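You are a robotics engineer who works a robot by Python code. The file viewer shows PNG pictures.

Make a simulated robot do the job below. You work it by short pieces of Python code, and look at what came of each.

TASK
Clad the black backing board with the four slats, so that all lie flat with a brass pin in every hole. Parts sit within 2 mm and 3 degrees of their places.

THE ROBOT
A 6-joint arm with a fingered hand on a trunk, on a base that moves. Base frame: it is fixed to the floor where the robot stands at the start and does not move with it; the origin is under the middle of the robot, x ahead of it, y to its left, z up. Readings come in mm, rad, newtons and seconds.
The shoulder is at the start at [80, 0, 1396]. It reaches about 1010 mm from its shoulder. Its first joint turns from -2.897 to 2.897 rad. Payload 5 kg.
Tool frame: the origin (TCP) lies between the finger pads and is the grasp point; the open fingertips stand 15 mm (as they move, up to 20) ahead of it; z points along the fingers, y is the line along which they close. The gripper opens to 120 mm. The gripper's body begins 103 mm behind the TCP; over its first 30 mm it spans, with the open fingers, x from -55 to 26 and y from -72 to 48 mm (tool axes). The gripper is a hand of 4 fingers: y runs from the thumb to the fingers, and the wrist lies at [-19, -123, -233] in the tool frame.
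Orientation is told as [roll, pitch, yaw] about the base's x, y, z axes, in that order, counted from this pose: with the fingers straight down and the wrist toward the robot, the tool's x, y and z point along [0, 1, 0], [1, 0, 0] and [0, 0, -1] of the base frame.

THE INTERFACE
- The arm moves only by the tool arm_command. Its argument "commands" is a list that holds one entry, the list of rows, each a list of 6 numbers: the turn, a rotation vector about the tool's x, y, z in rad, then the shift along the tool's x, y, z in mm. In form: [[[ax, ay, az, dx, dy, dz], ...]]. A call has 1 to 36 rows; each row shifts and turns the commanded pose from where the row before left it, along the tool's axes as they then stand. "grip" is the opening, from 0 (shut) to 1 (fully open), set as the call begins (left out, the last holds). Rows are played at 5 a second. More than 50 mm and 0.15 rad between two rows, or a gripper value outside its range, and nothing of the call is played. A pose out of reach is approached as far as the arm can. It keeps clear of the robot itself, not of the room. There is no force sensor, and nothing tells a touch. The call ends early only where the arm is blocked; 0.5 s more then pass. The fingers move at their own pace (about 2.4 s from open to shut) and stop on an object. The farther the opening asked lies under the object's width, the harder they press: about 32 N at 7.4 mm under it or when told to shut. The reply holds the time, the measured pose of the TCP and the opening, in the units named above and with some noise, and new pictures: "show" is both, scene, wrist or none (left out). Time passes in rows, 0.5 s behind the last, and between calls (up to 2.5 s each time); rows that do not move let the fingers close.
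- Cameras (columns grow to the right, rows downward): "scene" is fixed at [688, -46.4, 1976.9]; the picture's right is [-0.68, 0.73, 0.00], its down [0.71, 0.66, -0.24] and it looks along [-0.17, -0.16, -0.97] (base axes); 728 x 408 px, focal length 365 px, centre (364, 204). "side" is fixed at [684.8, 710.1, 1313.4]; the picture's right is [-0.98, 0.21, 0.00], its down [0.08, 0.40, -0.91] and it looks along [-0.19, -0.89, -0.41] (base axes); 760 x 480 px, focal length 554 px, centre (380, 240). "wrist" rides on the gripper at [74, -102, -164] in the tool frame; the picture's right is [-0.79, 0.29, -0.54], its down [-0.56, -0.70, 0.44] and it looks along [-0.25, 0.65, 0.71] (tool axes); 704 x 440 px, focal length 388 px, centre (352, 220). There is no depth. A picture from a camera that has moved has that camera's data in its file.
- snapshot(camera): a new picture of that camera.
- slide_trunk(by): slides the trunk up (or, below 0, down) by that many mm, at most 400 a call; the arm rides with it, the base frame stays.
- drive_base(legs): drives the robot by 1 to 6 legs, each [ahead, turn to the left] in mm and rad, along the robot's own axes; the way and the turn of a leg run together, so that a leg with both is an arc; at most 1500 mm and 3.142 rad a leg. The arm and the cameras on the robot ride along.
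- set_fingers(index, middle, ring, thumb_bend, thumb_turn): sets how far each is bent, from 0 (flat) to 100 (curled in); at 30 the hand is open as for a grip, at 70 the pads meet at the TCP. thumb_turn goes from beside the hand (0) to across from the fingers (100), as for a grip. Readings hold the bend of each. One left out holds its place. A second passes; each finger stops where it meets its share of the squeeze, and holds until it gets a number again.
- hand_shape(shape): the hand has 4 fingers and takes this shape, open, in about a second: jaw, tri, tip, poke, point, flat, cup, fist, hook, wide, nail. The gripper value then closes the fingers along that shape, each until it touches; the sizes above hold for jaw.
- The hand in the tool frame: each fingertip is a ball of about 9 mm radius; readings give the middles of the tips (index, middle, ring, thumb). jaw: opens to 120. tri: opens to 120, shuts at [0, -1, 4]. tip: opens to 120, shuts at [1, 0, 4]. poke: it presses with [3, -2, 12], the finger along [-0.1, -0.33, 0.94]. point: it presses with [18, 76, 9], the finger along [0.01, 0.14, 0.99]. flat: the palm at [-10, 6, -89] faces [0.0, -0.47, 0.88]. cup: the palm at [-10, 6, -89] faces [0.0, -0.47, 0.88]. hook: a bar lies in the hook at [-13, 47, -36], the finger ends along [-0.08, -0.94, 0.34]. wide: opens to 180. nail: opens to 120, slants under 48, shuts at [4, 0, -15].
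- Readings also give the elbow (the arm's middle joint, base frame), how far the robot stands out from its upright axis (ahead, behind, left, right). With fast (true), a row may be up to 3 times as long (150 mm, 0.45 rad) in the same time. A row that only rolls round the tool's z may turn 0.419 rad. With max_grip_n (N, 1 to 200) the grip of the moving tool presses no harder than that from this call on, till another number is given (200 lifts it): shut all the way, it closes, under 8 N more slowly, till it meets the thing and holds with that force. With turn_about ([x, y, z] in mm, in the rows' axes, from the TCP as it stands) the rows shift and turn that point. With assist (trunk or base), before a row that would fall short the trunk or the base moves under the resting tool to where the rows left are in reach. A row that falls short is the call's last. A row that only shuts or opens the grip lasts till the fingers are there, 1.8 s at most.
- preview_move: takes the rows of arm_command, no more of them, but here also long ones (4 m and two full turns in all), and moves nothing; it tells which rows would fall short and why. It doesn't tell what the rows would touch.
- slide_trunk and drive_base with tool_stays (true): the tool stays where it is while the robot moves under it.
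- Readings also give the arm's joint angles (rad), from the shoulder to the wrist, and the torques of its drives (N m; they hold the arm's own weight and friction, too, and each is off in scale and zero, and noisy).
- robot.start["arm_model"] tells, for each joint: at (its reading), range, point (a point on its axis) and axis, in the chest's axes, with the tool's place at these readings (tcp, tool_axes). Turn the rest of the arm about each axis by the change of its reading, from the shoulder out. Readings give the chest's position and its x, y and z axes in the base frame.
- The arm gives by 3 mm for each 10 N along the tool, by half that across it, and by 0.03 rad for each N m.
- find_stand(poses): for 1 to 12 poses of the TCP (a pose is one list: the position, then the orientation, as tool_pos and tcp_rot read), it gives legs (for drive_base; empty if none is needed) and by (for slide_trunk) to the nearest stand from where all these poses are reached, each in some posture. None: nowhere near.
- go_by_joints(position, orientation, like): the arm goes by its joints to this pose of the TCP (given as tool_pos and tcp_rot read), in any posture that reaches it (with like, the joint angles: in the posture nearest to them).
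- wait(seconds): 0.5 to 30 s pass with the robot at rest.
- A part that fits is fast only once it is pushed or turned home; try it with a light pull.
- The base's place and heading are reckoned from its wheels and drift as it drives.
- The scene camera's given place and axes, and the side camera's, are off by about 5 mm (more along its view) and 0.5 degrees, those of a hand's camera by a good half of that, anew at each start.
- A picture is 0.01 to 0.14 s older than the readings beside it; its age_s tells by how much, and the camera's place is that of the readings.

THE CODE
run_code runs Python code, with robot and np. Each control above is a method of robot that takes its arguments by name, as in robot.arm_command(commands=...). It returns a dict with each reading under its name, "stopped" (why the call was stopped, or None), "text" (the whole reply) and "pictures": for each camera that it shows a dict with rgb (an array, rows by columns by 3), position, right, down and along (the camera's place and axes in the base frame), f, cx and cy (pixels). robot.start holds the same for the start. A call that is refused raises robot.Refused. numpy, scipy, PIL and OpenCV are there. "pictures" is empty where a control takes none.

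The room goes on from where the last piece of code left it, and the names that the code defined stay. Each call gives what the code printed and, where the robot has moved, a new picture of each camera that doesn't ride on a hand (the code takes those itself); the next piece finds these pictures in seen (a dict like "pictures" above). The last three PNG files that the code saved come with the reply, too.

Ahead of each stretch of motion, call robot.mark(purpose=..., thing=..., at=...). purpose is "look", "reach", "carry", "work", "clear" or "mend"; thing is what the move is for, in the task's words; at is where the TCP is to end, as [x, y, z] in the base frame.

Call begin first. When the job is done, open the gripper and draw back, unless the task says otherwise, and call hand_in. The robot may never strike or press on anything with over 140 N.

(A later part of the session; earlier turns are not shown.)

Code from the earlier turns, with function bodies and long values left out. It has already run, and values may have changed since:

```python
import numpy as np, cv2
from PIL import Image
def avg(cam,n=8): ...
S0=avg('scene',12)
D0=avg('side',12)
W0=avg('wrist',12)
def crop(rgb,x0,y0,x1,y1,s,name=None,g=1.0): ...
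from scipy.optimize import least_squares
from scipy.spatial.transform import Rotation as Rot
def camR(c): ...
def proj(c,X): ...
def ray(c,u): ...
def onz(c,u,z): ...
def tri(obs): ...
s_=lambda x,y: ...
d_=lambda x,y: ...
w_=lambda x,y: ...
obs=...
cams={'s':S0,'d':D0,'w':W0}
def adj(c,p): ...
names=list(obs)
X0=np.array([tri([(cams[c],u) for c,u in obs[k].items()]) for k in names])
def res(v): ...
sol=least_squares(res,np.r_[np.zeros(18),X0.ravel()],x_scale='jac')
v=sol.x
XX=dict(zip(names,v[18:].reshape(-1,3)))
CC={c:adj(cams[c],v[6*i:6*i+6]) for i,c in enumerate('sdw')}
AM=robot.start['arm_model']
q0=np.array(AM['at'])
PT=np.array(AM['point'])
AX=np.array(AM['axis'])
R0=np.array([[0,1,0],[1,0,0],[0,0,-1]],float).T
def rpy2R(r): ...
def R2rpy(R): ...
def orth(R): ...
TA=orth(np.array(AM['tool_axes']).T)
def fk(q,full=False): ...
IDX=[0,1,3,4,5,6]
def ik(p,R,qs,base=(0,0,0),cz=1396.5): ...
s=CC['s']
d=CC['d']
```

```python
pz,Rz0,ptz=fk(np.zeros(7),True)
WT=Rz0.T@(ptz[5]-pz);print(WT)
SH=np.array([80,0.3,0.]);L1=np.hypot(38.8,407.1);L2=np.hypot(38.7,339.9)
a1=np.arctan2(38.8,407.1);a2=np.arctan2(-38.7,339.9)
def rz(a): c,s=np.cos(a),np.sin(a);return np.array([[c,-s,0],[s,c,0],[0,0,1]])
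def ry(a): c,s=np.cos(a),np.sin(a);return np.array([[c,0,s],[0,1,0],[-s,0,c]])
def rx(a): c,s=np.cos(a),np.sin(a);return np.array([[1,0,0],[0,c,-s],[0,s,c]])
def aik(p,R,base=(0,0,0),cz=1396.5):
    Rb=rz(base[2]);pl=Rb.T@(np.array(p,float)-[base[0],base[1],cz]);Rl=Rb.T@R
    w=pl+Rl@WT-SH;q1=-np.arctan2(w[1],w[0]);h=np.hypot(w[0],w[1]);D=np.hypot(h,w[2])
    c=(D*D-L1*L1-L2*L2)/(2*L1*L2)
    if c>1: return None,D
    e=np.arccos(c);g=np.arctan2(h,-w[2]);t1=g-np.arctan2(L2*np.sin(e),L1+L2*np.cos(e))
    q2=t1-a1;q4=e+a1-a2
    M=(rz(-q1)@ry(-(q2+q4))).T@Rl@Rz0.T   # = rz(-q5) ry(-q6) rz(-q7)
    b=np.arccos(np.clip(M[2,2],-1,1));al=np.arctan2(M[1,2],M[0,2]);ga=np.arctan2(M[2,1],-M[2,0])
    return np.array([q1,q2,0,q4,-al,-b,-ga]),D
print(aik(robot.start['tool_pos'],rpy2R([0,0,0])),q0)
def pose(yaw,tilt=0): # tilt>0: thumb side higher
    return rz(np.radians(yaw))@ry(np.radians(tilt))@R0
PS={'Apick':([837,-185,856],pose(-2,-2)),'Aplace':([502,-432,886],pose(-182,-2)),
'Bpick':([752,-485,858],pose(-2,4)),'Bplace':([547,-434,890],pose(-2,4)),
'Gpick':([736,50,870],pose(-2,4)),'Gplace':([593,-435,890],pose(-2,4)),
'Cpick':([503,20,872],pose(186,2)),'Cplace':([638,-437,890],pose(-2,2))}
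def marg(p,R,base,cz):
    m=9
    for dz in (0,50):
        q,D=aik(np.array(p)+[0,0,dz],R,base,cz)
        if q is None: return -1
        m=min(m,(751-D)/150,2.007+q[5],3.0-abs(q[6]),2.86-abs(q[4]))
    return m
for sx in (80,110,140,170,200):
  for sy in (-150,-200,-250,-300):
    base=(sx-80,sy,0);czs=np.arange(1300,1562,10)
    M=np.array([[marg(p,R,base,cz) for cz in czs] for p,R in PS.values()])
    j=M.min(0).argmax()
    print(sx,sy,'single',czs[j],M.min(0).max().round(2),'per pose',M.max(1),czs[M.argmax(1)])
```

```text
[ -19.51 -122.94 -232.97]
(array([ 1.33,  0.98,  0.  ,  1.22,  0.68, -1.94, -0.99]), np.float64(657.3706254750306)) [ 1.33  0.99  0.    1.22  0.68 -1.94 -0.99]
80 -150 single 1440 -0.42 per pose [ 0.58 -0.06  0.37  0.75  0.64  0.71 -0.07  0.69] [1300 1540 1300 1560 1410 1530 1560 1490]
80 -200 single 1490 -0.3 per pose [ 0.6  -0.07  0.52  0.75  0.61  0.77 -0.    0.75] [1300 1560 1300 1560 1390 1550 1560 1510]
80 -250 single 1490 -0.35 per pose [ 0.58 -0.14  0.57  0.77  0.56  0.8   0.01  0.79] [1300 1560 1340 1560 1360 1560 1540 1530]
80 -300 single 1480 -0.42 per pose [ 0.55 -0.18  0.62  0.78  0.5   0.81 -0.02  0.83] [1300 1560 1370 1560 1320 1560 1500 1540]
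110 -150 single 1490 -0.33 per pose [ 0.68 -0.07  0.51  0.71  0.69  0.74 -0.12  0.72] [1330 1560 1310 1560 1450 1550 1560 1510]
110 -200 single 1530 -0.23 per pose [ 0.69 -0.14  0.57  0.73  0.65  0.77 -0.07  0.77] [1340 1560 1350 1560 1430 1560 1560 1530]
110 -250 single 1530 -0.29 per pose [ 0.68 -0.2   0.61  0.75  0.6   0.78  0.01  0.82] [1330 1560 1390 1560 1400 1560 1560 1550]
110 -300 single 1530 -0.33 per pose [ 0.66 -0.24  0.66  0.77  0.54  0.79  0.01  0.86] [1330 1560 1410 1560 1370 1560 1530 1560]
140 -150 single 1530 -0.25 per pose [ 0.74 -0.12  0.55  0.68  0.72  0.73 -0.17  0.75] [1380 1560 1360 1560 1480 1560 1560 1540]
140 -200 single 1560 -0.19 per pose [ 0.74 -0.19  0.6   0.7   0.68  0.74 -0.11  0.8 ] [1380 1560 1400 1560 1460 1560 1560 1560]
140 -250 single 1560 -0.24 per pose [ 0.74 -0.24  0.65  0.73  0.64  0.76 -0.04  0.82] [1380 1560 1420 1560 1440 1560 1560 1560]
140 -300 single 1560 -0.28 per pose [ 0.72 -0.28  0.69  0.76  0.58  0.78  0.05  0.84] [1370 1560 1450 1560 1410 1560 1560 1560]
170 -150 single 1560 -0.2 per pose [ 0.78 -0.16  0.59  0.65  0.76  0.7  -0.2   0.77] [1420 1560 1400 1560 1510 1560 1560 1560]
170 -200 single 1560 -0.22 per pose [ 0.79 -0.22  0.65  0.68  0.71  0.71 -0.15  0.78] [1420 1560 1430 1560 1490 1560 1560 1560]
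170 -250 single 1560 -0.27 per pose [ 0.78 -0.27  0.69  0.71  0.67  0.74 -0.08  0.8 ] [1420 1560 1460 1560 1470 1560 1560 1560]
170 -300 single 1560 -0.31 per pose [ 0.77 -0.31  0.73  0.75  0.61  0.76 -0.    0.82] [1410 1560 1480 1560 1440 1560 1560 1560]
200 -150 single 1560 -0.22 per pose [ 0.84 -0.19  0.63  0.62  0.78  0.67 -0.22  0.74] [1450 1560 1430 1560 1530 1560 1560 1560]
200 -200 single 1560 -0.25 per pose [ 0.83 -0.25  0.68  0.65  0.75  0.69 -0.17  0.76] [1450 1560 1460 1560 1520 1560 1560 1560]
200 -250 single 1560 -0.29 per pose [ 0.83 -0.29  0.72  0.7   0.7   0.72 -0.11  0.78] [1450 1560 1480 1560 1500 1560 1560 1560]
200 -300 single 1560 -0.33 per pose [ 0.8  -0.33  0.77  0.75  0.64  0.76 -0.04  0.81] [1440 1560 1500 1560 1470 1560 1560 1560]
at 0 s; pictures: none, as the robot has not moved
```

```python
def marg2(p,R,sx,sy,cz,dzs=(0,35)):
    m=9
    for dz in dzs:
        q,D=aik(np.array(p)+[0,0,dz],R,(sx-80,sy,0),cz)
        if q is None: return -1
        m=min(m,(751-D)/100,2.007+q[5],3.0-abs(q[6]),2.86-abs(q[4]))
    return m
czs=np.arange(1300,1562,10)
for nm,p,yaw,tl,sys_ in [('Aplace',[502,-432,886],-182,-2,(150,100,50,0,-50,-100)),('Aplace',[502,-432,886],-182,4,(150,100,50,0,-50,-100)),
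                    ('Aplace other side',[502,-432,886],178,0,(-700,-800,-900)),
                    ('Cpick',[503,20,872],186,3,(-250,-300,-350,-400,-450,-500)),('Cplace turned',[638,-437,890],-182,-3,(50,0,-50,-100,-150))]:
    print(nm,tl)
    for sy in sys_:
        o=[]
        for sx in (80,120,160,200,240,280):
            M=[marg2(p,pose(yaw,tl),sx,sy,cz) for cz in czs];o.append('%5.2f@%d'%(max(M),czs[np.argmax(M)]))
        print(sy,*o)
w=CC['w']
print('leg',onz(w,(163,408),0),onz(w,(170,412),0))
crop(W0['rgb'],100,320,320,440,6,'a.png',0.6)
```

```text
Aplace -2
150 -1.00@1300 -1.00@1300 -1.00@1300 -0.02@1340  0.04@1400  0.07@1440
100 -1.00@1300 -1.00@1300 -0.02@1380  0.03@1430  0.07@1470  0.11@1500
50 -0.14@1310 -0.04@1400  0.01@1460  0.06@1500  0.11@1530  0.15@1560
0 -0.08@1400 -0.02@1460  0.04@1510  0.08@1550  0.08@1560  0.05@1560
-50 -0.05@1460  0.01@1520  0.05@1550  0.02@1560 -0.02@1560 -0.03@1560
-100 -0.00@1510  0.03@1550 -0.02@1560 -0.07@1560 -0.10@1560 -0.11@1560
Aplace 4
150 -1.00@1300 -1.00@1300  0.00@1330  0.04@1380  0.10@1430  0.14@1460
100 -1.00@1300 -0.00@1360  0.05@1420  0.09@1460  0.15@1500  0.18@1530
50 -0.01@1380  0.04@1440  0.09@1490  0.12@1520  0.17@1550  0.17@1560
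0  0.02@1450  0.08@1500  0.12@1540  0.13@1560  0.09@1560  0.07@1560
-50  0.05@1500  0.08@1540  0.08@1560  0.03@1560  0.00@1560 -0.01@1560
-100  0.07@1540  0.05@1560 -0.01@1560 -0.05@1560 -0.07@1560 -0.07@1560
Aplace other side 0
-700  0.04@1540  0.01@1560 -0.05@1560 -0.09@1560 -0.10@1560 -0.11@1560
-800  0.01@1460  0.06@1510  0.10@1550  0.08@1560  0.05@1560  0.03@1560
-900 -0.08@1300  0.01@1390  0.04@1440  0.09@1480  0.14@1520  0.17@1540
Cpick 3
-250  0.05@1540  0.04@1560 -0.02@1560 -0.06@1560 -0.08@1560 -0.09@1560
-300  0.03@1500  0.07@1540  0.06@1560  0.01@1560 -0.01@1560 -0.02@1560
-350 -0.00@1450  0.05@1500  0.11@1540  0.11@1560  0.07@1560  0.05@1560
-400 -0.03@1390  0.03@1450  0.07@1490  0.11@1530  0.15@1560  0.14@1560
-450 -1.00@1300  0.00@1380  0.04@1430  0.08@1470  0.11@1510  0.16@1530
-500 -1.00@1300 -1.00@1300  0.00@1350  0.04@1400  0.09@1440  0.12@1470
Cplace turned -3
50 -1.00@1300 -1.00@1300 -1.00@1300 -1.00@1300 -0.11@1350 -0.04@1420
0 -1.00@1300 -1.00@1300 -1.00@1300 -0.15@1350 -0.06@1430  0.01@1490
-50 -1.00@1300 -1.00@1300 -0.21@1330 -0.12@1420 -0.01@1490  0.02@1530
-100 -1.00@1300 -1.00@1300 -0.17@1400 -0.09@1470 -0.00@1530  0.01@1560
-150 -1.00@1300 -0.24@1360 -0.13@1450 -0.06@1510  0.00@1560 -0.09@1560
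leg [ 442.41 -698.      0.  ] [ 441.   -720.67    0.  ]
at 0 s; pictures: a.png
```

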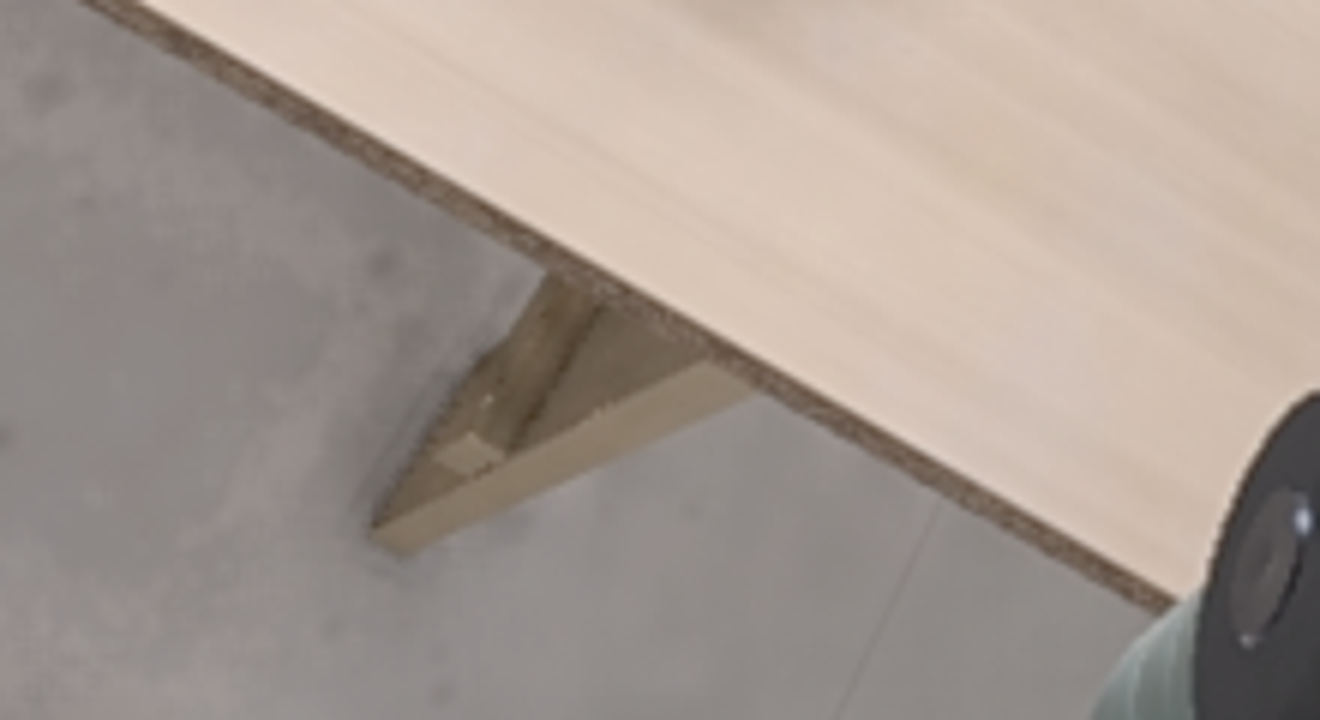

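```python
def zoom(pic,cam,X,r,s,g=0.6,segs=None,pts=None,ry_=None):
    u=proj(cam,X);ry_=ry_ or r;x0,y0=int(u[0]-r),int(u[1]-ry_)
    H,W=pic['rgb'].shape[:2];x0=min(max(x0,0),W-2*r);y0=min(max(y0,0),H-2*ry_)
    im=np.array(crop(pic['rgb'],x0,y0,x0+2*r,y0+2*ry_,s,None,g))
    if segs is not None:
        for a,b in segs:
            pa,pb=[(proj(cam,k)-[x0,y0])*s-0.5 for k in (a,b)]
            cv2.line(im,tuple((pa*16).astype(int)),tuple((pb*16).astype(int)),(0,255,0),1,cv2.LINE_AA,4)
    if pts is not None:
        for k in pts:
            pa=(proj(cam,k)-[x0,y0])*s-0.5;cv2.circle(im,tuple((pa*16).astype(int)),32,(255,0,0),-1,cv2.LINE_AA,4)
    cv2.putText(im,'%d,%d x%d'%(x0,y0,s),(3,14),0,0.5,(255,255,0),1)
    return im
def grid(ims,n,name):
    h=max(i.shape[0] for i in ims);w=max(i.shape[1] for i in ims);R=-(-len(ims)//n)
    o=np.zeros((R*h,n*w,3),np.uint8)
    for k,i in enumerate(ims): o[k//n*h:k//n*h+i.shape[0],k%n*w:k%n*w+i.shape[1]]=i
    Image.fromarray(o).save(name)
d=CC['d'];w=CC['w']
grid([zoom(D0,d,[741,222,856],30,12),zoom(D0,d,[842,-20,845],30,12),zoom(D0,d,[757,-315,845],30,12),zoom(D0,d,[490,190,855],30,12)],2,'a.png')
grid([zoom(W0,w,[830,-355,845],30,12),zoom(W0,w,[748,-645,845],30,12),zoom(W0,w,XX['p6'],30,12),zoom(W0,w,XX['p5'],30,12)],2,'b.png')
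```

```text
at 0 s; pictures: a.png, b.png
```

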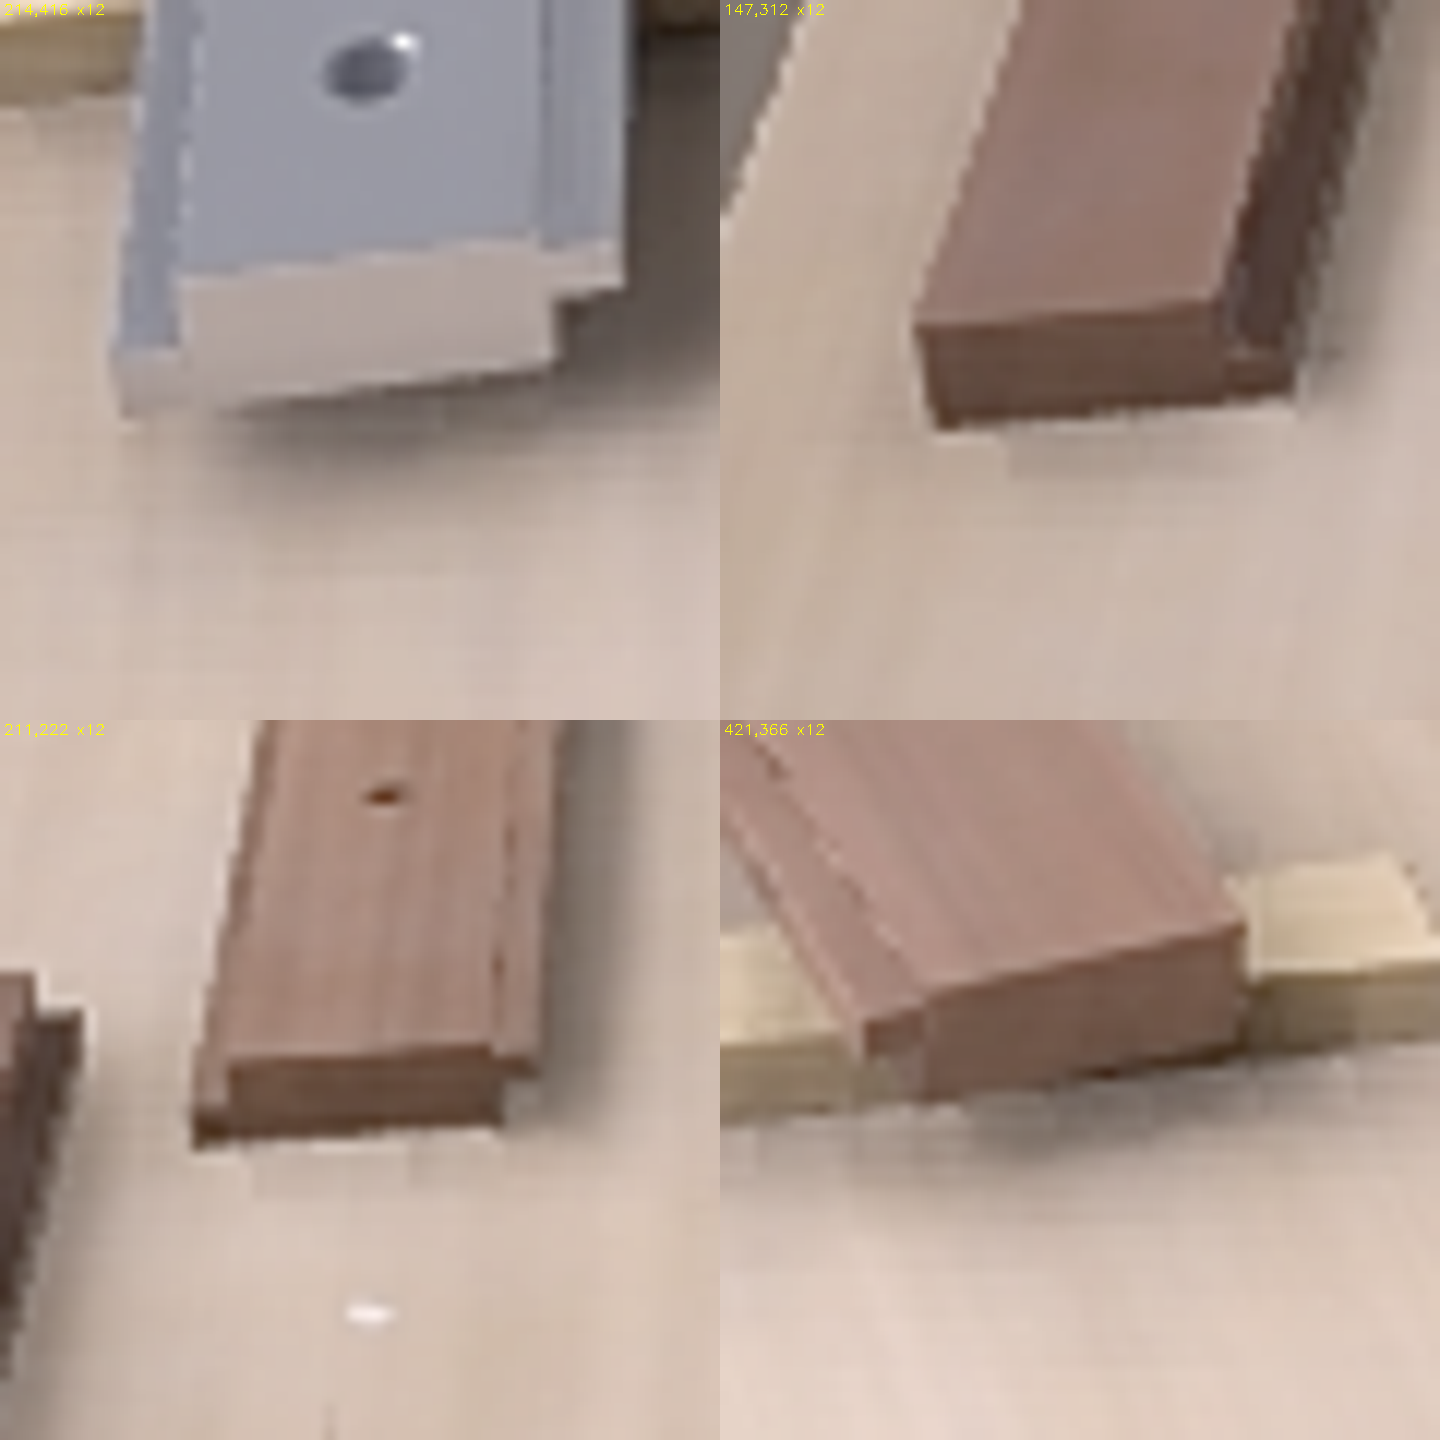

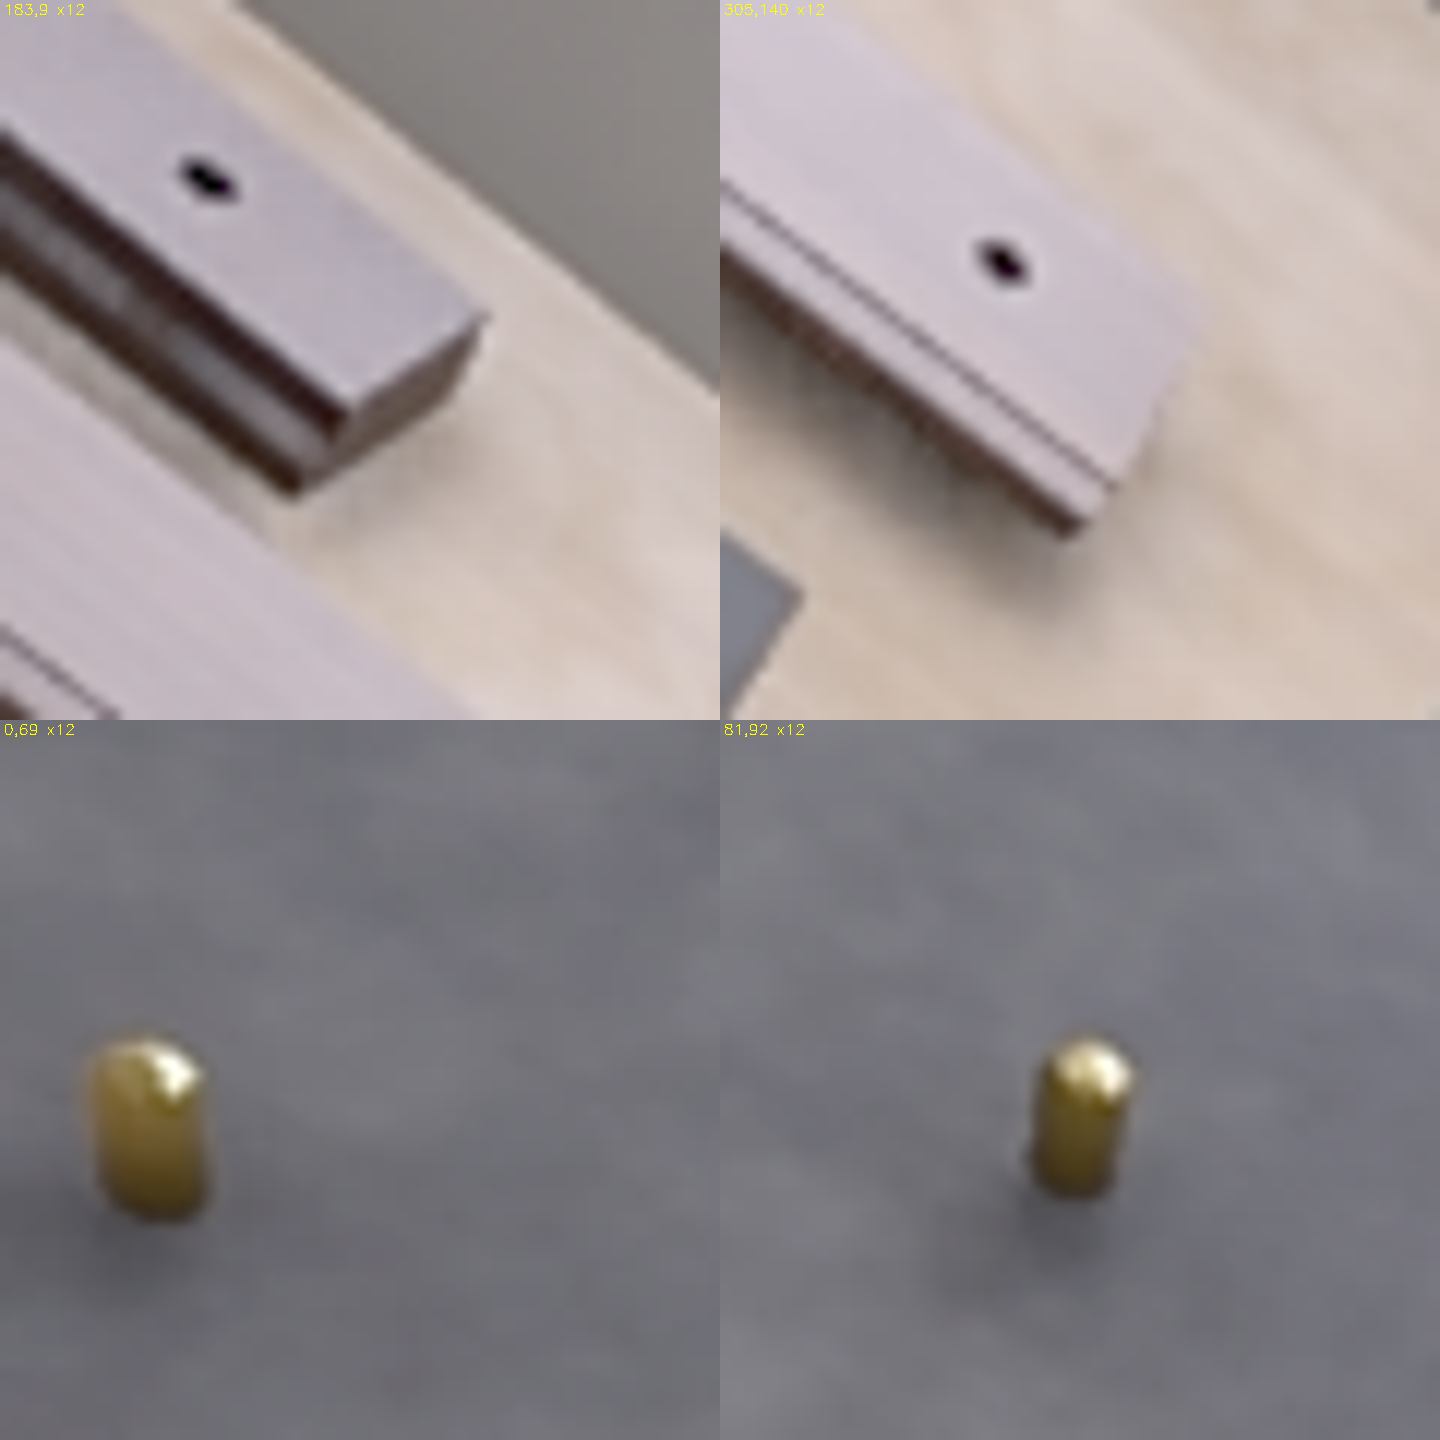

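```python
def onplane(c,u,p,n):
    r=ray(c,u);return c['position']+r*((p-c['position'])@n)/(r@n)
def prof(h1,h2,org,pts,off):
    e=XX[h2]-XX[h1];e[2]=0;e/=np.linalg.norm(e);l=np.array([e[1],-e[0],0])
    U=[(org[0]+(x-off[0])/12,org[1]+(y-off[1])/12) for x,y in pts]
    top=[onz(d,u,XX[h2][2]) for u in U[:2]];s=np.mean([(t-XX[h2])@e for t in top]);print(h2,'end at',s)
    for u in U:
        X=onplane(d,u,XX[h2]+s*e,e)-XX[h2];print('   lat %.1f z %.1f'%(X@l,X[2]))
prof('hG1','hG2',(214,416),[(180,278),(538,235),(183,350),(112,355),(120,416),(558,360),(554,300),(626,286),(622,240)],(0,0))
prof('hA1','hA2',(147,312),[(914,324),(1216,297),(936,432),(1298,396),(1292,348),(1228,354)],(720,0))
prof('hB1','hB2',(211,222),[(228,1062),(492,1042),(192,1108),(194,1148),(502,1124),(538,1076),(536,1050)],(0,720))
prof('hC1','hC2',(421,366),[(924,994),(1246,922),(864,1022),(864,1062),(922,1102),(1242,1040)],(720,720))
for k,org,off,pts in [('p6',(0,69),(0,720),[(90,1130),(208,1120),(145,1038),(160,1222)]),('p5',(81,92),(720,720),[(1033,1120),(1127,1130),(1090,1038),(1070,1200)])]:
    U=[(org[0]+(x-off[0])/12,org[1]+(y-off[1])/12) for x,y in pts]
    v=XX[k]-w['position'];n=v*[1,1,0];n/=np.linalg.norm(n);el=np.arcsin(-v[2]/np.linalg.norm(v))
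    Q=[onplane(w,u,XX[k],n) for u in U];print(k,np.linalg.norm(Q[0][:2]-Q[1][:2]),Q[2][2],Q[3][2],np.degrees(el))
for nm,h1,h2,cam,us in [('A','hA1','hA2',w,[(183+488/12,9+315/12),(183+352/12,9+405/12)]),('B','hB1','hB2',w,[(305+395/12,140+485/12),(305+495/12,140+318/12)]),('G','hG1','hG2',d,[(200+221/5,255+175/5),(200+322/5,255+171/5)]),('C','hC1','hC2',d,[(200+815/5,255+71/5),(200+915/5,255+59/5)])]:
    e=XX[h2]-XX[h1];e[2]=0;e/=np.linalg.norm(e);l=np.array([e[1],-e[0],0])
    print(nm,[np.array([(onz(cam,u,XX[h1][2])-XX[h1])@a for a in(e,l)]) for u in us])
```

```text
hG2 end at 25.2563204751215
   lat 15.8 z 0.1
   lat -16.5 z -0.1
   lat 16.5 z -8.4
   lat 22.8 z -7.9
   lat 22.9 z -15.3
   lat -16.9 z -15.4
   lat -17.2 z -8.1
   lat -23.9 z -7.6
   lat -24.0 z -2.0
hA2 end at 95.55370990258965
   lat 17.1 z 0.1
   lat -18.4 z -0.1
   lat 17.0 z -15.7
   lat -26.0 z -15.5
   lat -26.3 z -8.4
   lat -18.6 z -8.4
hB2 end at 110.67299155306556
   lat 19.9 z -0.0
   lat -22.4 z 0.0
   lat 26.5 z -7.8
   lat 27.0 z -15.0
   lat -22.6 z -15.0
   lat -29.2 z -6.7
   lat -29.3 z -2.0
hC2 end at 125.72643360833925
   lat 18.7 z -0.1
   lat -17.8 z 0.1
   lat 25.3 z -2.1
   lat 25.1 z -7.3
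   lat 18.4 z -14.2
   lat -18.3 z -15.5
p6 8.00349842280238 885.9519269038283 861.1913486253194 50.46081723805695
p5 7.80011251303978 886.4740715191529 860.7644257752089 51.359818063694235
A [array([-35.31,  16.36]), array([-35.12, -18.1 ])]
B [array([-30.04, -22.37]), array([-31.17,  18.67])]
G [array([-50.61,  15.86]), array([-47.32, -17.13])]
C [array([-75.2,  17.3]), array([-73.08, -19.42])]
at 0 s; pictures: none, as the robot has not moved
```

```python
LOG=[]
def show(r,keys=('t','tool_pos','tcp_rot','gripper_width','fingertips','bend','joint angles','joint torques','chest position','robot x, y, heading','stopped')):
    LOG.append(r)
    for k in keys:
        if k in r: print(' ',k,r[k])
robot.mark(purpose='reach',thing='first slat (dark, lower lip only)',at=[837,-190,860])
r=robot.drive_base(legs=[[187,0.30]]);show(r)
r=robot.slide_trunk(by=158,tool_stays=True);show(r);print(r['text'])
W1=avg('wrist',12);W1['r']=r
Image.fromarray(W1['rgb']).resize((1408,880),Image.BICUBIC).save('a.png')
print({a:b for a,b in W1.items() if a not in('rgb','fl','r')})
```

```text
t 2.2
  tool_pos [709.9, -459.8, 1141.9]
  tcp_rot [0.0, 0.001, 0.298]
  gripper_width 119.8
  fingertips [[8.0, 68.0, 3.3], [-13.9, 69.0, 5.0], [-36.1, 69.3, 0.4], [0.0, -70.0, 1.9]]
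  bend [30.0, 30.0, 30.0, 30.0, 97.0]
  joint angles [1.333, 0.986, 0.0, 1.225, 0.679, -1.943, -0.991]
  joint torques [3.0, 32.62, 1.68, 7.46, 0.99, 0.55, -0.11]
  chest position [186.9, 27.7, 1396.5]
  robot x, y, heading [185.6, 26.2, 0.293]
  stopped None
  t 5.1
  tool_pos [710.5, -459.5, 1142.2]
  tcp_rot [0.0, 0.001, 0.298]
  gripper_width 119.8
  fingertips [[8.0, 68.0, 3.3], [-13.9, 69.0, 5.0], [-36.1, 69.3, 0.4], [0.0, -70.0, 1.9]]
  bend [30.0, 30.0, 30.0, 30.0, 97.0]
  joint angles [1.333, 0.815, 0.0, 1.086, 0.63, -1.696, -1.185]
  joint torques [2.94, 31.12, 1.67, 8.63, 1.12, 0.21, -0.06]
  chest position [187.4, 27.6, 1552.0]
  robot x, y, heading [185.6, 26.2, 0.293]
  stopped None
t: 5.1
tool_pos: [710.5, -459.5, 1142.2]
tcp_rot: [0.0, 0.001, 0.298]
gripper_width: 119.8
shape: jaw
bend: [30.0, 30.0, 30.0, 30.0, 97.0]
fingertips: [[8.0, 68.0, 3.3], [-13.9, 69.0, 5.0], [-36.1, 69.3, 0.4], [0.0, -70.0, 1.9]]
joint angles: [1.333, 0.815, 0.0, 1.086, 0.63, -1.696, -1.185]
joint torques: [2.94, 31.12, 1.67, 8.63, 1.12, 0.21, -0.06]
elbow: [431.5, -224.6, 1301.3]
trunk travel left (down, up): [-833.0, 7.0]
robot x, y, heading: [185.6, 26.2, 0.293]
stands out: [449.0, 296.0, 338.0, 689.0]
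chest position: [187.4, 27.6, 1552.0]
chest axes: [[0.9559, 0.2937, 0.0], [-0.2937, 0.9559, 0.0002], [0.0, -0.0002, 1.0]]
{'position': array([ 591.6, -419.7, 1306.2]), 'right': array([ 0.51, -0.67,  0.54]), 'down': array([-0.51, -0.74, -0.44]), 'along': array([ 0.7 , -0.05, -0.71]), 'f': 388.2, 'cx': 352.0, 'cy': 220.0, 'age_s': 0.023, 'sd': np.float32(3.5558038)}
at 5 s; pictures: scene, side, a.png
```

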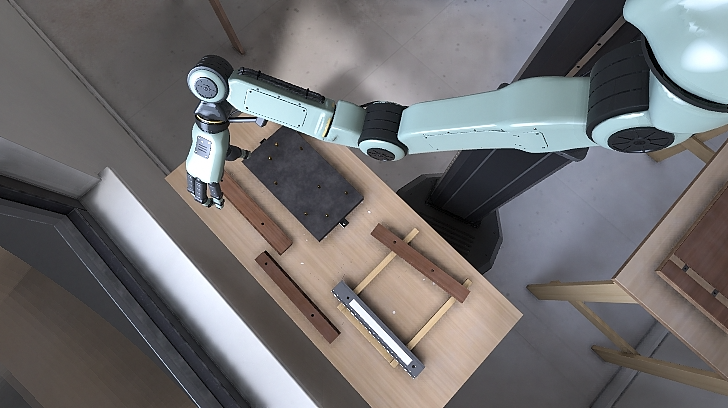

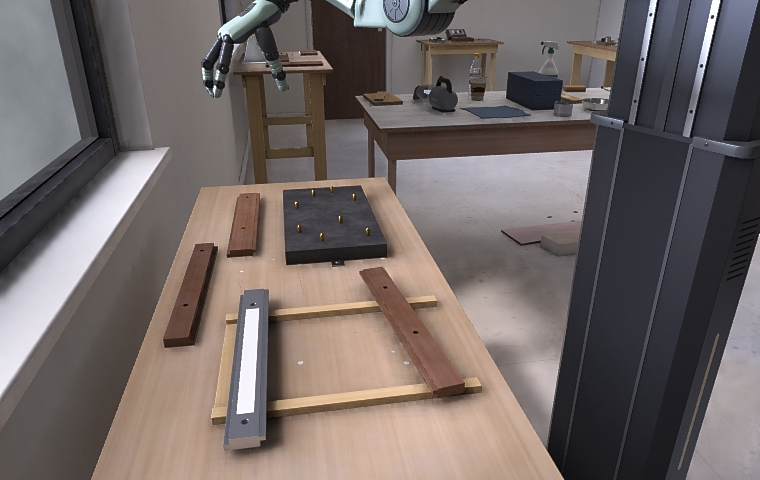

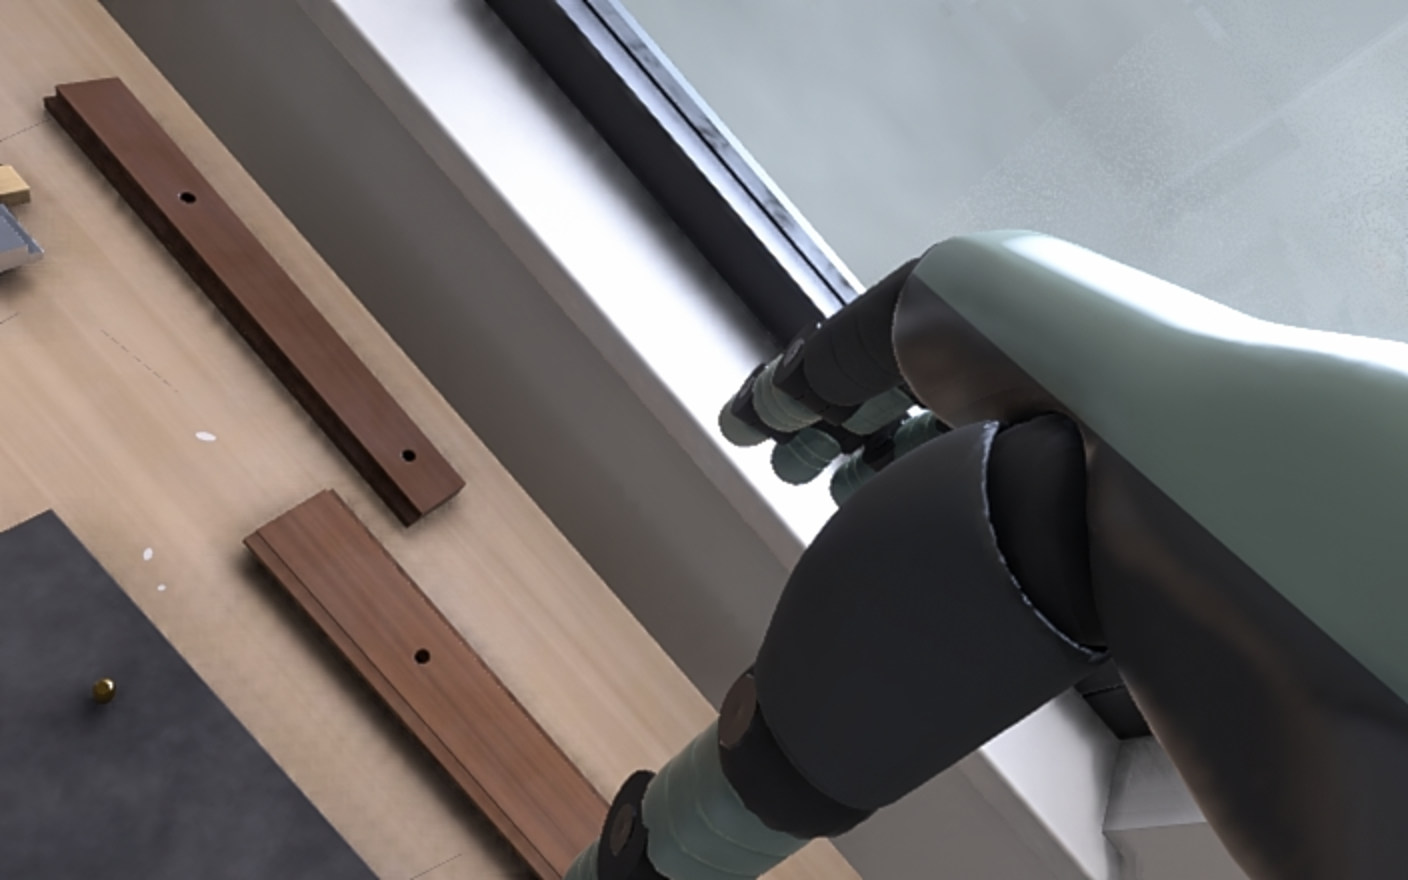

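```python
from scipy.ndimage import map_coordinates, gaussian_filter
PAR={};PRI={}
def setp(k,v,sd): PAR[k]=np.atleast_1d(np.array(v,float)).copy();PRI[k]=(PAR[k].copy(),np.ones(len(PAR[k]))*np.array(sd,float))
for c in 'sd': setp('cam'+c,np.zeros(6),[5,5,6,.008,.008,.008]);PAR['cam'+c][:]=sol.x[:12].reshape(2,6)['sd'.index(c)]
setp('mount',np.zeros(6),[2,2,2.5,.004,.004,.004])
setp('st0',np.zeros(3),[4,4,.008]);setp('st1',np.zeros(3),[1e-3,1e-3,1e-6])
setp('zt',835.8,5);setp('zr',12,2)
setp('board',[568.5,-435.2,np.radians(-1.9)],[20,20,.05]);setp('bdim',[195,365.5,30],3)
setp('pin',[4,18],[.3,1]);setp('prof',[15.5,7,7.3,13.5,341.5,4.4],[.7,.7,.7,.7,3,.5]) # T, lip w, lower lip top, upper lip top, L, hole r
def toB(X): return rz(-PAR['board'][2])@(np.array(X)-[*PAR['board'][:2],0])
for k,(a,b),hw in zip('ABGC',[('p2','p6'),('p1','p5'),('p3','p8'),('p4','p7')],[17.6,21,16.3,18.2]):
    a,b=toB(XX[a]),toB(XX[b]);setp('row'+k,[(a[0]+b[0])/2,a[1],b[1],hw,0],[3,3,3,1.5,1.0]);print(k,PAR['row'+k])
LIP={'A':(0,1),'B':(1,1),'G':(1,1),'C':(1,0)} # upper lip at -u, lower lip at +u
for k,(h1,h2),fl in zip('ABGC',[('hA1','hA2'),('hB1','hB2'),('hG1','hG2'),('hC1','hC2')],[1,0,0,1]):
    a,b=(XX[h2],XX[h1]) if fl else (XX[h1],XX[h2]);e=b-a;yaw=np.arctan2(e[1],e[0])-np.pi/2
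    o=a-rz(yaw)@[0,PAR['row'+k][1],0];setp(k+'0',[o[0],o[1],yaw],[20,20,.05]);print(k,PAR[k+'0'])
def objpose(o,P=None):
    P=P or PAR;v=P[o]
    if o=='board': return np.array([v[0],v[1],P['zt'][0]+P['bdim'][2]]),rz(v[2])
    if len(v)==3: return np.array([v[0],v[1],P['zt'][0]+(P['zr'][0] if o[0] in 'GC' else 0)]),rz(v[2])
    return v[:3].copy(),rz(v[5])@ry(v[4])@rx(v[3])
PICS={}
def getcam(name,P=None):
    P=P or PAR;p=PICS[name];c=p['pic']
    if p['kind'] in 'sd': return adj(c,P['cam'+p['kind']])
    R=orth(camR(c));m=P['mount']+P['n'+name];pos=c['position']+R.T@m[:3];R=Rot.from_rotvec(m[3:]).as_matrix()@R
    st=P[p['st']];Z=rz(st[2]);c0=np.array([600,-300,0.]);pos=Z@(pos-c0)+c0+[st[0],st[1],0];R=R@Z.T
    return dict(position=pos,right=R[0],down=R[1],along=R[2],f=c['f'],cx=c['cx'],cy=c['cy'])
def geom(o,P):
    "edges (a,b,n1,n2) and boxes in the object's frame"
    E=[];X,Y,Z=np.eye(3)
    if o=='board':
        w,l,h=P['bdim'];w/=2;l/=2
        for s in(-1,1): E+=[((s*w,-l,0),(s*w,l,0),Z,s*X),((-w,s*l,0),(w,s*l,0),Z,s*Y)]
        for s in(-1,1): E+=[((s*w,-l,-h),(s*w,l,-h),s*X,s*X),((-w,s*l,-h),(w,s*l,-h),s*Y,s*Y)]
        return E,[((-w,-l,-h),(w,l,0))]
    k=o[0];T,lw,zl,zu,L,hr=P['prof'];hw,c=P['row'+k][3:5];y0,y1=c-L/2,c+L/2;up,lo=LIP[k]
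    pr=[(-hw,T),(hw,T)]+([(hw,zl),(hw+lw,zl),(hw+lw,0)] if lo else [(hw,0)])+[(-hw,0)]+([(-hw,T-zl-.2),(-hw-lw,T-zl-.2),(-hw-lw,zu),(-hw,zu)] if up else [])
    n=len(pr);N=[]
    for i in range(n):
        a,b=pr[i],pr[(i+1)%n];v=np.array([-(b[1]-a[1]),0,b[0]-a[0]]);N.append(v/np.linalg.norm(v))
    for i in range(n):
        a,b=pr[i],pr[(i+1)%n];E.append(((a[0],y0,a[1]),(a[0],y1,a[1]),N[i-1],N[i]))
        for y,s in((y0,-1),(y1,1)): E.append(((a[0],y,a[1]),(b[0],y,b[1]),N[i],s*Y))
    B=[((-hw,y0,0),(hw,y1,T))]+([((hw,y0,0),(hw+lw,y1,zl))] if lo else [])+([((-hw-lw,y0,T-zl-.2),(-hw,y1,zu))] if up else [])
    return E,B
def anchors(o,P):
    if o=='board': return np.array([[P['row'+k][0],P['row'+k][j],0] for k in 'ABGC' for j in(1,2)])
    return np.array([[0,P['row'+o[0]][j],P['prof'][0]] for j in(1,2)])
def locpts(o,P,m):
    E,_=geom(o,P);A=np.array([e[0] for e in E]);B=np.array([e[1] for e in E]);an=anchors(o,P)
    i=m['i'];ed=m['ty']==0;X=np.zeros((len(i),3))
    X[ed]=A[i[ed]]+(B-A)[i[ed]]*m['t'][ed,None]
    c=~ed
    if o=='board': X[c]=an[i[c]]+m['off'][c]*P['pin'][0]+np.outer(m['t'][c],[0,0,P['pin'][1]-P['pin'][0]])
    else: X[c]=an[i[c]]+m['off'][c]*P['prof'][5]
    return X
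def hidden(X,cp,objs):
    h=np.zeros(len(X),bool)
    for o in objs:
        t,R=objpose(o);a=(X-t)@R;d=(cp-t)@R-a;d/=np.linalg.norm(d,axis=1)[:,None];d[abs(d)<1e-9]=1e-9
        for lo,hi in geom(o,PAR)[1]:
            t1=(np.array(lo)+.05-a)/d;t2=(np.array(hi)-.05-a)/d;tn=np.minimum(t1,t2).max(1);tf=np.maximum(t1,t2).min(1)
            h|=(tf>np.maximum(tn,0.0)+.05)
    return h
def samples(name,o):
    p=PICS[name];c=getcam(name);t,R=objpose(o);cl=R.T@(c['position']-t);E,_=geom(o,PAR);S=[]
    for i,(a,b,n1,n2) in enumerate(E):
        a,b=np.array(a),np.array(b);v=cl-(a+b)/2;v/=np.linalg.norm(v)
        if max(v@n1,v@n2)<0.03: continue
        dist=np.linalg.norm(cl-(a+b)/2);L=np.linalg.norm(b-a);px=L*c['f']/dist
        if px<7: continue
        n=int(min(max(px/4,2),60));mg=min(.35,2.5/px)
        for s in np.linspace(mg,1-mg,n): S.append((0,i,s,np.zeros(3),(b-a)/L))
    for i,a in enumerate(anchors(o,PAR)):
        v=cl-a;dist=np.linalg.norm(v);v/=dist
        if 4*c['f']/dist<1.9: continue
        if o=='board':
            l=np.cross([0,0,1],v);l/=np.linalg.norm(l);u=np.cross(v,l)
            if v[2]<.93:
                for s in(.25,.5,.75):
                    for g in(-1,1): S.append((1,i,s,g*l,np.array([0,0,1.])))
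            for an in np.radians([0,30,60,90,120,150,180]): S.append((1,i,1,l*np.cos(an)+u*np.sin(an),-l*np.sin(an)+u*np.cos(an)))
        else:
            for an in np.arange(12)*np.pi/6: S.append((1,i,0,np.array([np.cos(an),np.sin(an),0]),np.array([-np.sin(an),np.cos(an),0])))
    if not S: return None
    m=dict(ty=np.array([s[0] for s in S]),i=np.array([s[1] for s in S]),t=np.array([s[2] for s in S],float),off=np.array([s[3] for s in S]))
    X=locpts(o,PAR,m)@R.T+t;T=np.array([s[4] for s in S])@R.T
    u=proj(c,X);tg=proj(c,X+.2*T)-u;tg/=np.linalg.norm(tg,axis=1)[:,None];m['n']=tg[:,::-1]*[1,-1];m['u']=u
    H,W=p['pic']['rgb'].shape[:2]
    ok=(u[:,0]>4)&(u[:,0]<W-4)&(u[:,1]>4)&(u[:,1]<H-4)&((X-c['position'])@c['along']>20)&~hidden(X,c['position'],p['objs'])
    if p.get('mask') is not None: ok&=~p['mask'][np.clip(u[:,1].astype(int),0,H-1),np.clip(u[:,0].astype(int),0,W-1)]
    return {k:v[ok] for k,v in m.items()} if ok.any() else None
def measure(name,rad=2.0,thr=5):
    p=PICS[name];p['M']={}
    if 'g' not in p: p['g']=gaussian_filter(p['pic']['fl'],(.5,.5,0))
    SM={o:samples(name,o) for o in p['objs']};SM={o:m for o,m in SM.items() if m is not None}
    c=getcam(name);SEG=[]
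    for o,m in SM.items():
        t,R=objpose(o);E,_=geom(o,PAR)
        for i in np.unique(m['i'][m['ty']==0]):
            uu=m['u'][(m['ty']==0)&(m['i']==i)]
            if len(uu)>1: SEG.append((o,i,uu[0],uu[-1]))
    for o,m in SM.items():
        near=np.full(len(m['u']),99.)
        for oo,i,a,b in SEG:
            e=b-a;L=np.linalg.norm(e)+1e-9;e=e/L;s=np.clip((m['u']-a)@e,-2,L+2);dd=np.linalg.norm(m['u']-a-s[:,None]*e,axis=1)
            dd[abs(m['n']@e)>.5]=99
            if oo==o: dd[(m['ty']==0)&(m['i']==i)]=99
            near=np.minimum(near,dd)
        s=np.arange(-rad-.25,rad+.26,.25);G=0
        tg=m['n'][:,::-1]*[-1,1];ed=(m['ty']==0)[:,None,None]*1.0
        def sm(ds):
            v=0
            for k in(-1,0,1):
                q=m['u'][:,None]+(s+ds)[None,:,None]*m['n'][:,None]+k*tg[:,None]*(0.3+0.8*ed)-.5
                v=v+np.stack([map_coordinates(p['g'][...,ch],[q[...,1],q[...,0]],order=1,mode='nearest') for ch in range(3)],-1)
            return v/3
        D=sm(.6)-sm(-.6)
        G=np.linalg.norm(D,axis=-1)
        if o=='board':
            pn=m['ty']==1;G[pn]=2*abs((D[pn][...,0]+D[pn][...,1])/2-D[pn][...,2])
        Gs=np.where(abs(s)[None]<np.maximum(near[:,None]/2,.6),G,0)
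        j=np.clip(Gs.argmax(1),1,len(s)-2);ar=np.arange(len(j));g0,g1,g2=G[ar,j-1],G[ar,j],G[ar,j+1]
        ok=(g1>=g0)&(g1>=g2)&(g1>thr)&(near>2.2)
        ds=s[j]+.25*np.clip(.5*(g0-g2)/np.minimum(g0-2*g1+g2,-1e-6),-1,1)
        m['m']=m['u']+ds[:,None]*m['n'];m['w']=np.clip(g1/30,.3,1)*np.where(near<3.5,.5,1)
        for i in np.unique(m['i'][m['ty']==0]):
            q=(m['ty']==0)&(m['i']==i)&ok
            if q.sum()>10: m['w'][q]*=np.sqrt(10/q.sum())
        if ok.any(): p['M'][o]={k:v[ok] for k,v in m.items()}
def picres(name,P):
    p=PICS[name];c=getcam(name,P);r=[]
    for o,m in p.get('M',{}).items():
        t,R=objpose(o,P);r.append(((proj(c,locpts(o,P,m)@R.T+t)-m['m'])*m['n']).sum(1)*m['w']/.3)
    for o,i,dz,u,sd in p.get('pts',[]):
        t,R=objpose(o,P);r.append((proj(c,R@(anchors(o,P)[i]+[0,0,dz])+t)-u)/sd)
    return np.concatenate(r) if r else np.zeros(0)
def solve(names,free,it=4):
    for _ in range(it):
        r0=[picres(n,PAR) for n in names];cols=[];pw=[];pr=[]
        for k in free:
            dep=[not((k[0]=='n' and k[1:]!=n) or (k[0] in 'ABGC' and k not in PICS[n]['objs'])) for n in names]
            for j in range(len(PAR[k])):
                h=PRI[k][1][j]*1e-3;PAR[k][j]+=h
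                cols.append(np.concatenate([(picres(n,PAR)-r)/h if dp else 0*r for n,r,dp in zip(names,r0,dep)]));PAR[k][j]-=h
                pw.append(1/PRI[k][1][j]);pr.append(PAR[k][j]-PRI[k][0][j])
        J=np.array(cols).T;r=np.concatenate(r0);pw=np.array(pw);pr=np.array(pr);Js=J/pw;dx=np.zeros(len(pw))
        for _2 in range(8):
            e=r+Js@dx;wt=1/(1+(e/1.5)**2);Hs=Js.T@(Js*wt[:,None])+np.eye(len(pw));dx=-np.linalg.solve(Hs,Js.T@(wt*r)+pr*pw)
        dx=dx/pw;sd=np.sqrt(np.diag(np.linalg.inv(Hs)))/pw;i=0;SD={}
        for k in free: n=len(PAR[k]);PAR[k]+=dx[i:i+n];SD[k]=sd[i:i+n];i+=n
    return SD
def overlay(name,box=None,s=2,g=.7):
    p=PICS[name];H,W=p['pic']['rgb'].shape[:2];x0,y0,x1,y1=box or (0,0,W,H);im=np.array(crop(p['pic']['rgb'],x0,y0,x1,y1,s,None,g))
    for o in p['objs']:
        m=samples(name,o)
        if m is None: continue
        for u in m['u']: cv2.circle(im,tuple((((u-[x0,y0])*s-.5)*16).astype(int)),18,(0,255,0),-1,cv2.LINE_AA,4)
    return im
def polymask(shape,polys):
    m=np.zeros(shape[:2],np.uint8)
    for q in polys: cv2.fillPoly(m,[np.array(q,np.int32)],1)
    return m>0
def addpic(name,pic,kind,objs,st='st1',mask=None):
    PICS[name]=dict(pic=pic,kind=kind,objs=list(objs),st=st,mask=mask,pts=[])
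    if kind=='w': setp('n'+name,np.zeros(6),[.3,.3,.3,.0007,.0007,.0007])
O0=['board','A0','B0','G0','C0']
HM=polymask((440,704),[[(272,440),(305,378),(350,335),(372,270),(352,215),(380,160),(470,105),(704,105),(704,440)]])
addpic('S0',S0,'s',O0);addpic('D0',D0,'d',O0);addpic('W0',W0,'w',O0,'st0',HM);addpic('W1',W1,'w',O0,'st1',HM)
hid={'hA1':('A0',1),'hA2':('A0',0),'hB1':('B0',0),'hB2':('B0',1),'hG1':('G0',0),'hG2':('G0',1),'hC1':('C0',1),'hC2':('C0',0)}
pid=dict(p2=0,p6=1,p1=2,p5=3,p3=4,p8=5,p4=6,p7=7)
for k,o in obs.items():
    for c,u in o.items():
        n={'s':'S0','d':'D0','w':'W0'}[c]
        if k in hid: PICS[n]['pts'].append((*hid[k],0,np.array(u),.4))
        if k in pid: PICS[n]['pts'].append(('board',pid[k],14,np.array(u),.7))
PICS['W1']['pts']=[('A0',0,0,np.array([188,197.5])/2,.4),('A0',1,0,np.array([408.5,455.5])/2,.4),('B0',1,0,np.array([422.5,656.5])/2,.4),('board',7,14,np.array([103,690])/2,.8)]
NM=['S0','D0','W0','W1'];FREE=['cams','camd','mount','st0','zt','zr','board','A0','B0','G0','C0','nW0','nW1']
DIM=['bdim','pin','prof','rowA','rowB','rowG','rowC']
solve(NM,FREE)
for rad in (2.5,1.5,1.5):
    for n in NM: measure(n,rad)
    SD=solve(NM,FREE+DIM,2)
def rep(keys):
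    for k in keys: print(k,np.round(PAR[k],4).tolist(),'sd',np.round(SD[k],3).tolist())
rep(FREE+DIM);print([(n,len(picres(n,PAR)),np.median(abs(picres(n,PAR))).round(2)) for n in NM])
Image.fromarray(overlay('W1',(0,20,360,440),3)).save('a.png');Image.fromarray(overlay('W0',(0,0,360,310),4)).save('b.png');Image.fromarray(overlay('D0',(150,170,500,470),4)).save('c.png')
```

```text
A [-67.53 -74.77 135.93  17.6    0.  ]
B [ -20.27 -140.54   60.73   21.      0.  ]
G [  25.71 -120.43  145.89   16.3     0.  ]
C [ 68.09 -45.07  95.84  18.2    0.  ]
A [ 837.11 -191.11   -3.18]
B [ 752.4  -485.65   -0.03]
G [735.51  45.96  -0.03]
C [505.12  10.27  -3.04]
cams [1.7564, 1.0871, 3.6266, -0.0014, -0.0014, 0.0001] sd [3.535, 2.834, 2.809, 0.002, 0.003, 0.003]
camd [4.6538, 1.8269, 4.5195, -0.0008, -0.0053, 0.0004] sd [3.114, 3.218, 2.032, 0.001, 0.001, 0.003]
mount [-0.9413, 1.492, 0.5086, -0.0058, 0.0034, -0.002] sd [1.788, 1.793, 2.074, 0.002, 0.002, 0.002]
st0 [0.8768, -1.0391, -0.0029] sd [1.187, 1.18, 0.001]
zt [838.9216] sd [2.331]
zr [11.6684] sd [0.201]
board [568.8513, -433.8123, -0.0355] sd [2.073, 1.876, 0.003]
A0 [838.0177, -189.3281, -3.187] sd [2.103, 1.869, 0.003]
B0 [752.1039, -483.5377, -0.0364] sd [2.181, 1.995, 0.003]
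G0 [737.5562, 47.8184, -0.0357] sd [2.105, 1.979, 0.003]
C0 [506.6009, 13.162, -3.0412] sd [2.058, 1.932, 0.003]
nW0 [0.003, 0.0023, 0.0087, -0.0003, -0.0002, -0.0002] sd [0.291, 0.294, 0.284, 0.001, 0.001, 0.001]
nW1 [-0.0242, 0.0313, -0.0014, 0.0001, 0.0003, 0.0001] sd [0.29, 0.293, 0.284, 0.001, 0.001, 0.001]
bdim [196.4803, 364.3975, 29.1409] sd [0.589, 1.065, 0.215]
pin [3.4423, 17.2347] sd [0.044, 0.189]
prof [15.6759, 6.3908, 7.3267, 12.8882, 340.6179, 3.8731] sd [0.129, 0.135, 0.283, 0.414, 0.995, 0.046]
rowA [-67.8377, -74.8934, 135.7332, 17.9471, 0.3169] sd [0.256, 0.288, 0.444, 0.105, 0.247]
rowB [-20.3416, -140.3041, 60.4099, 21.5274, 0.2614] sd [0.224, 0.436, 0.265, 0.203, 0.239]
rowG [25.3955, -120.1888, 145.9028, 16.519, 0.3057] sd [0.198, 0.39, 0.459, 0.155, 0.275]
rowC [68.0891, -44.9087, 95.7165, 18.7325, -0.1394] sd [0.241, 0.212, 0.312, 0.216, 0.297]
[('S0', 191, np.float64(0.23)), ('D0', 581, np.float64(0.25)), ('W0', 513, np.float64(0.21)), ('W1', 395, np.float64(0.12))]
at 5 s; pictures: a.png, b.png, c.png
```

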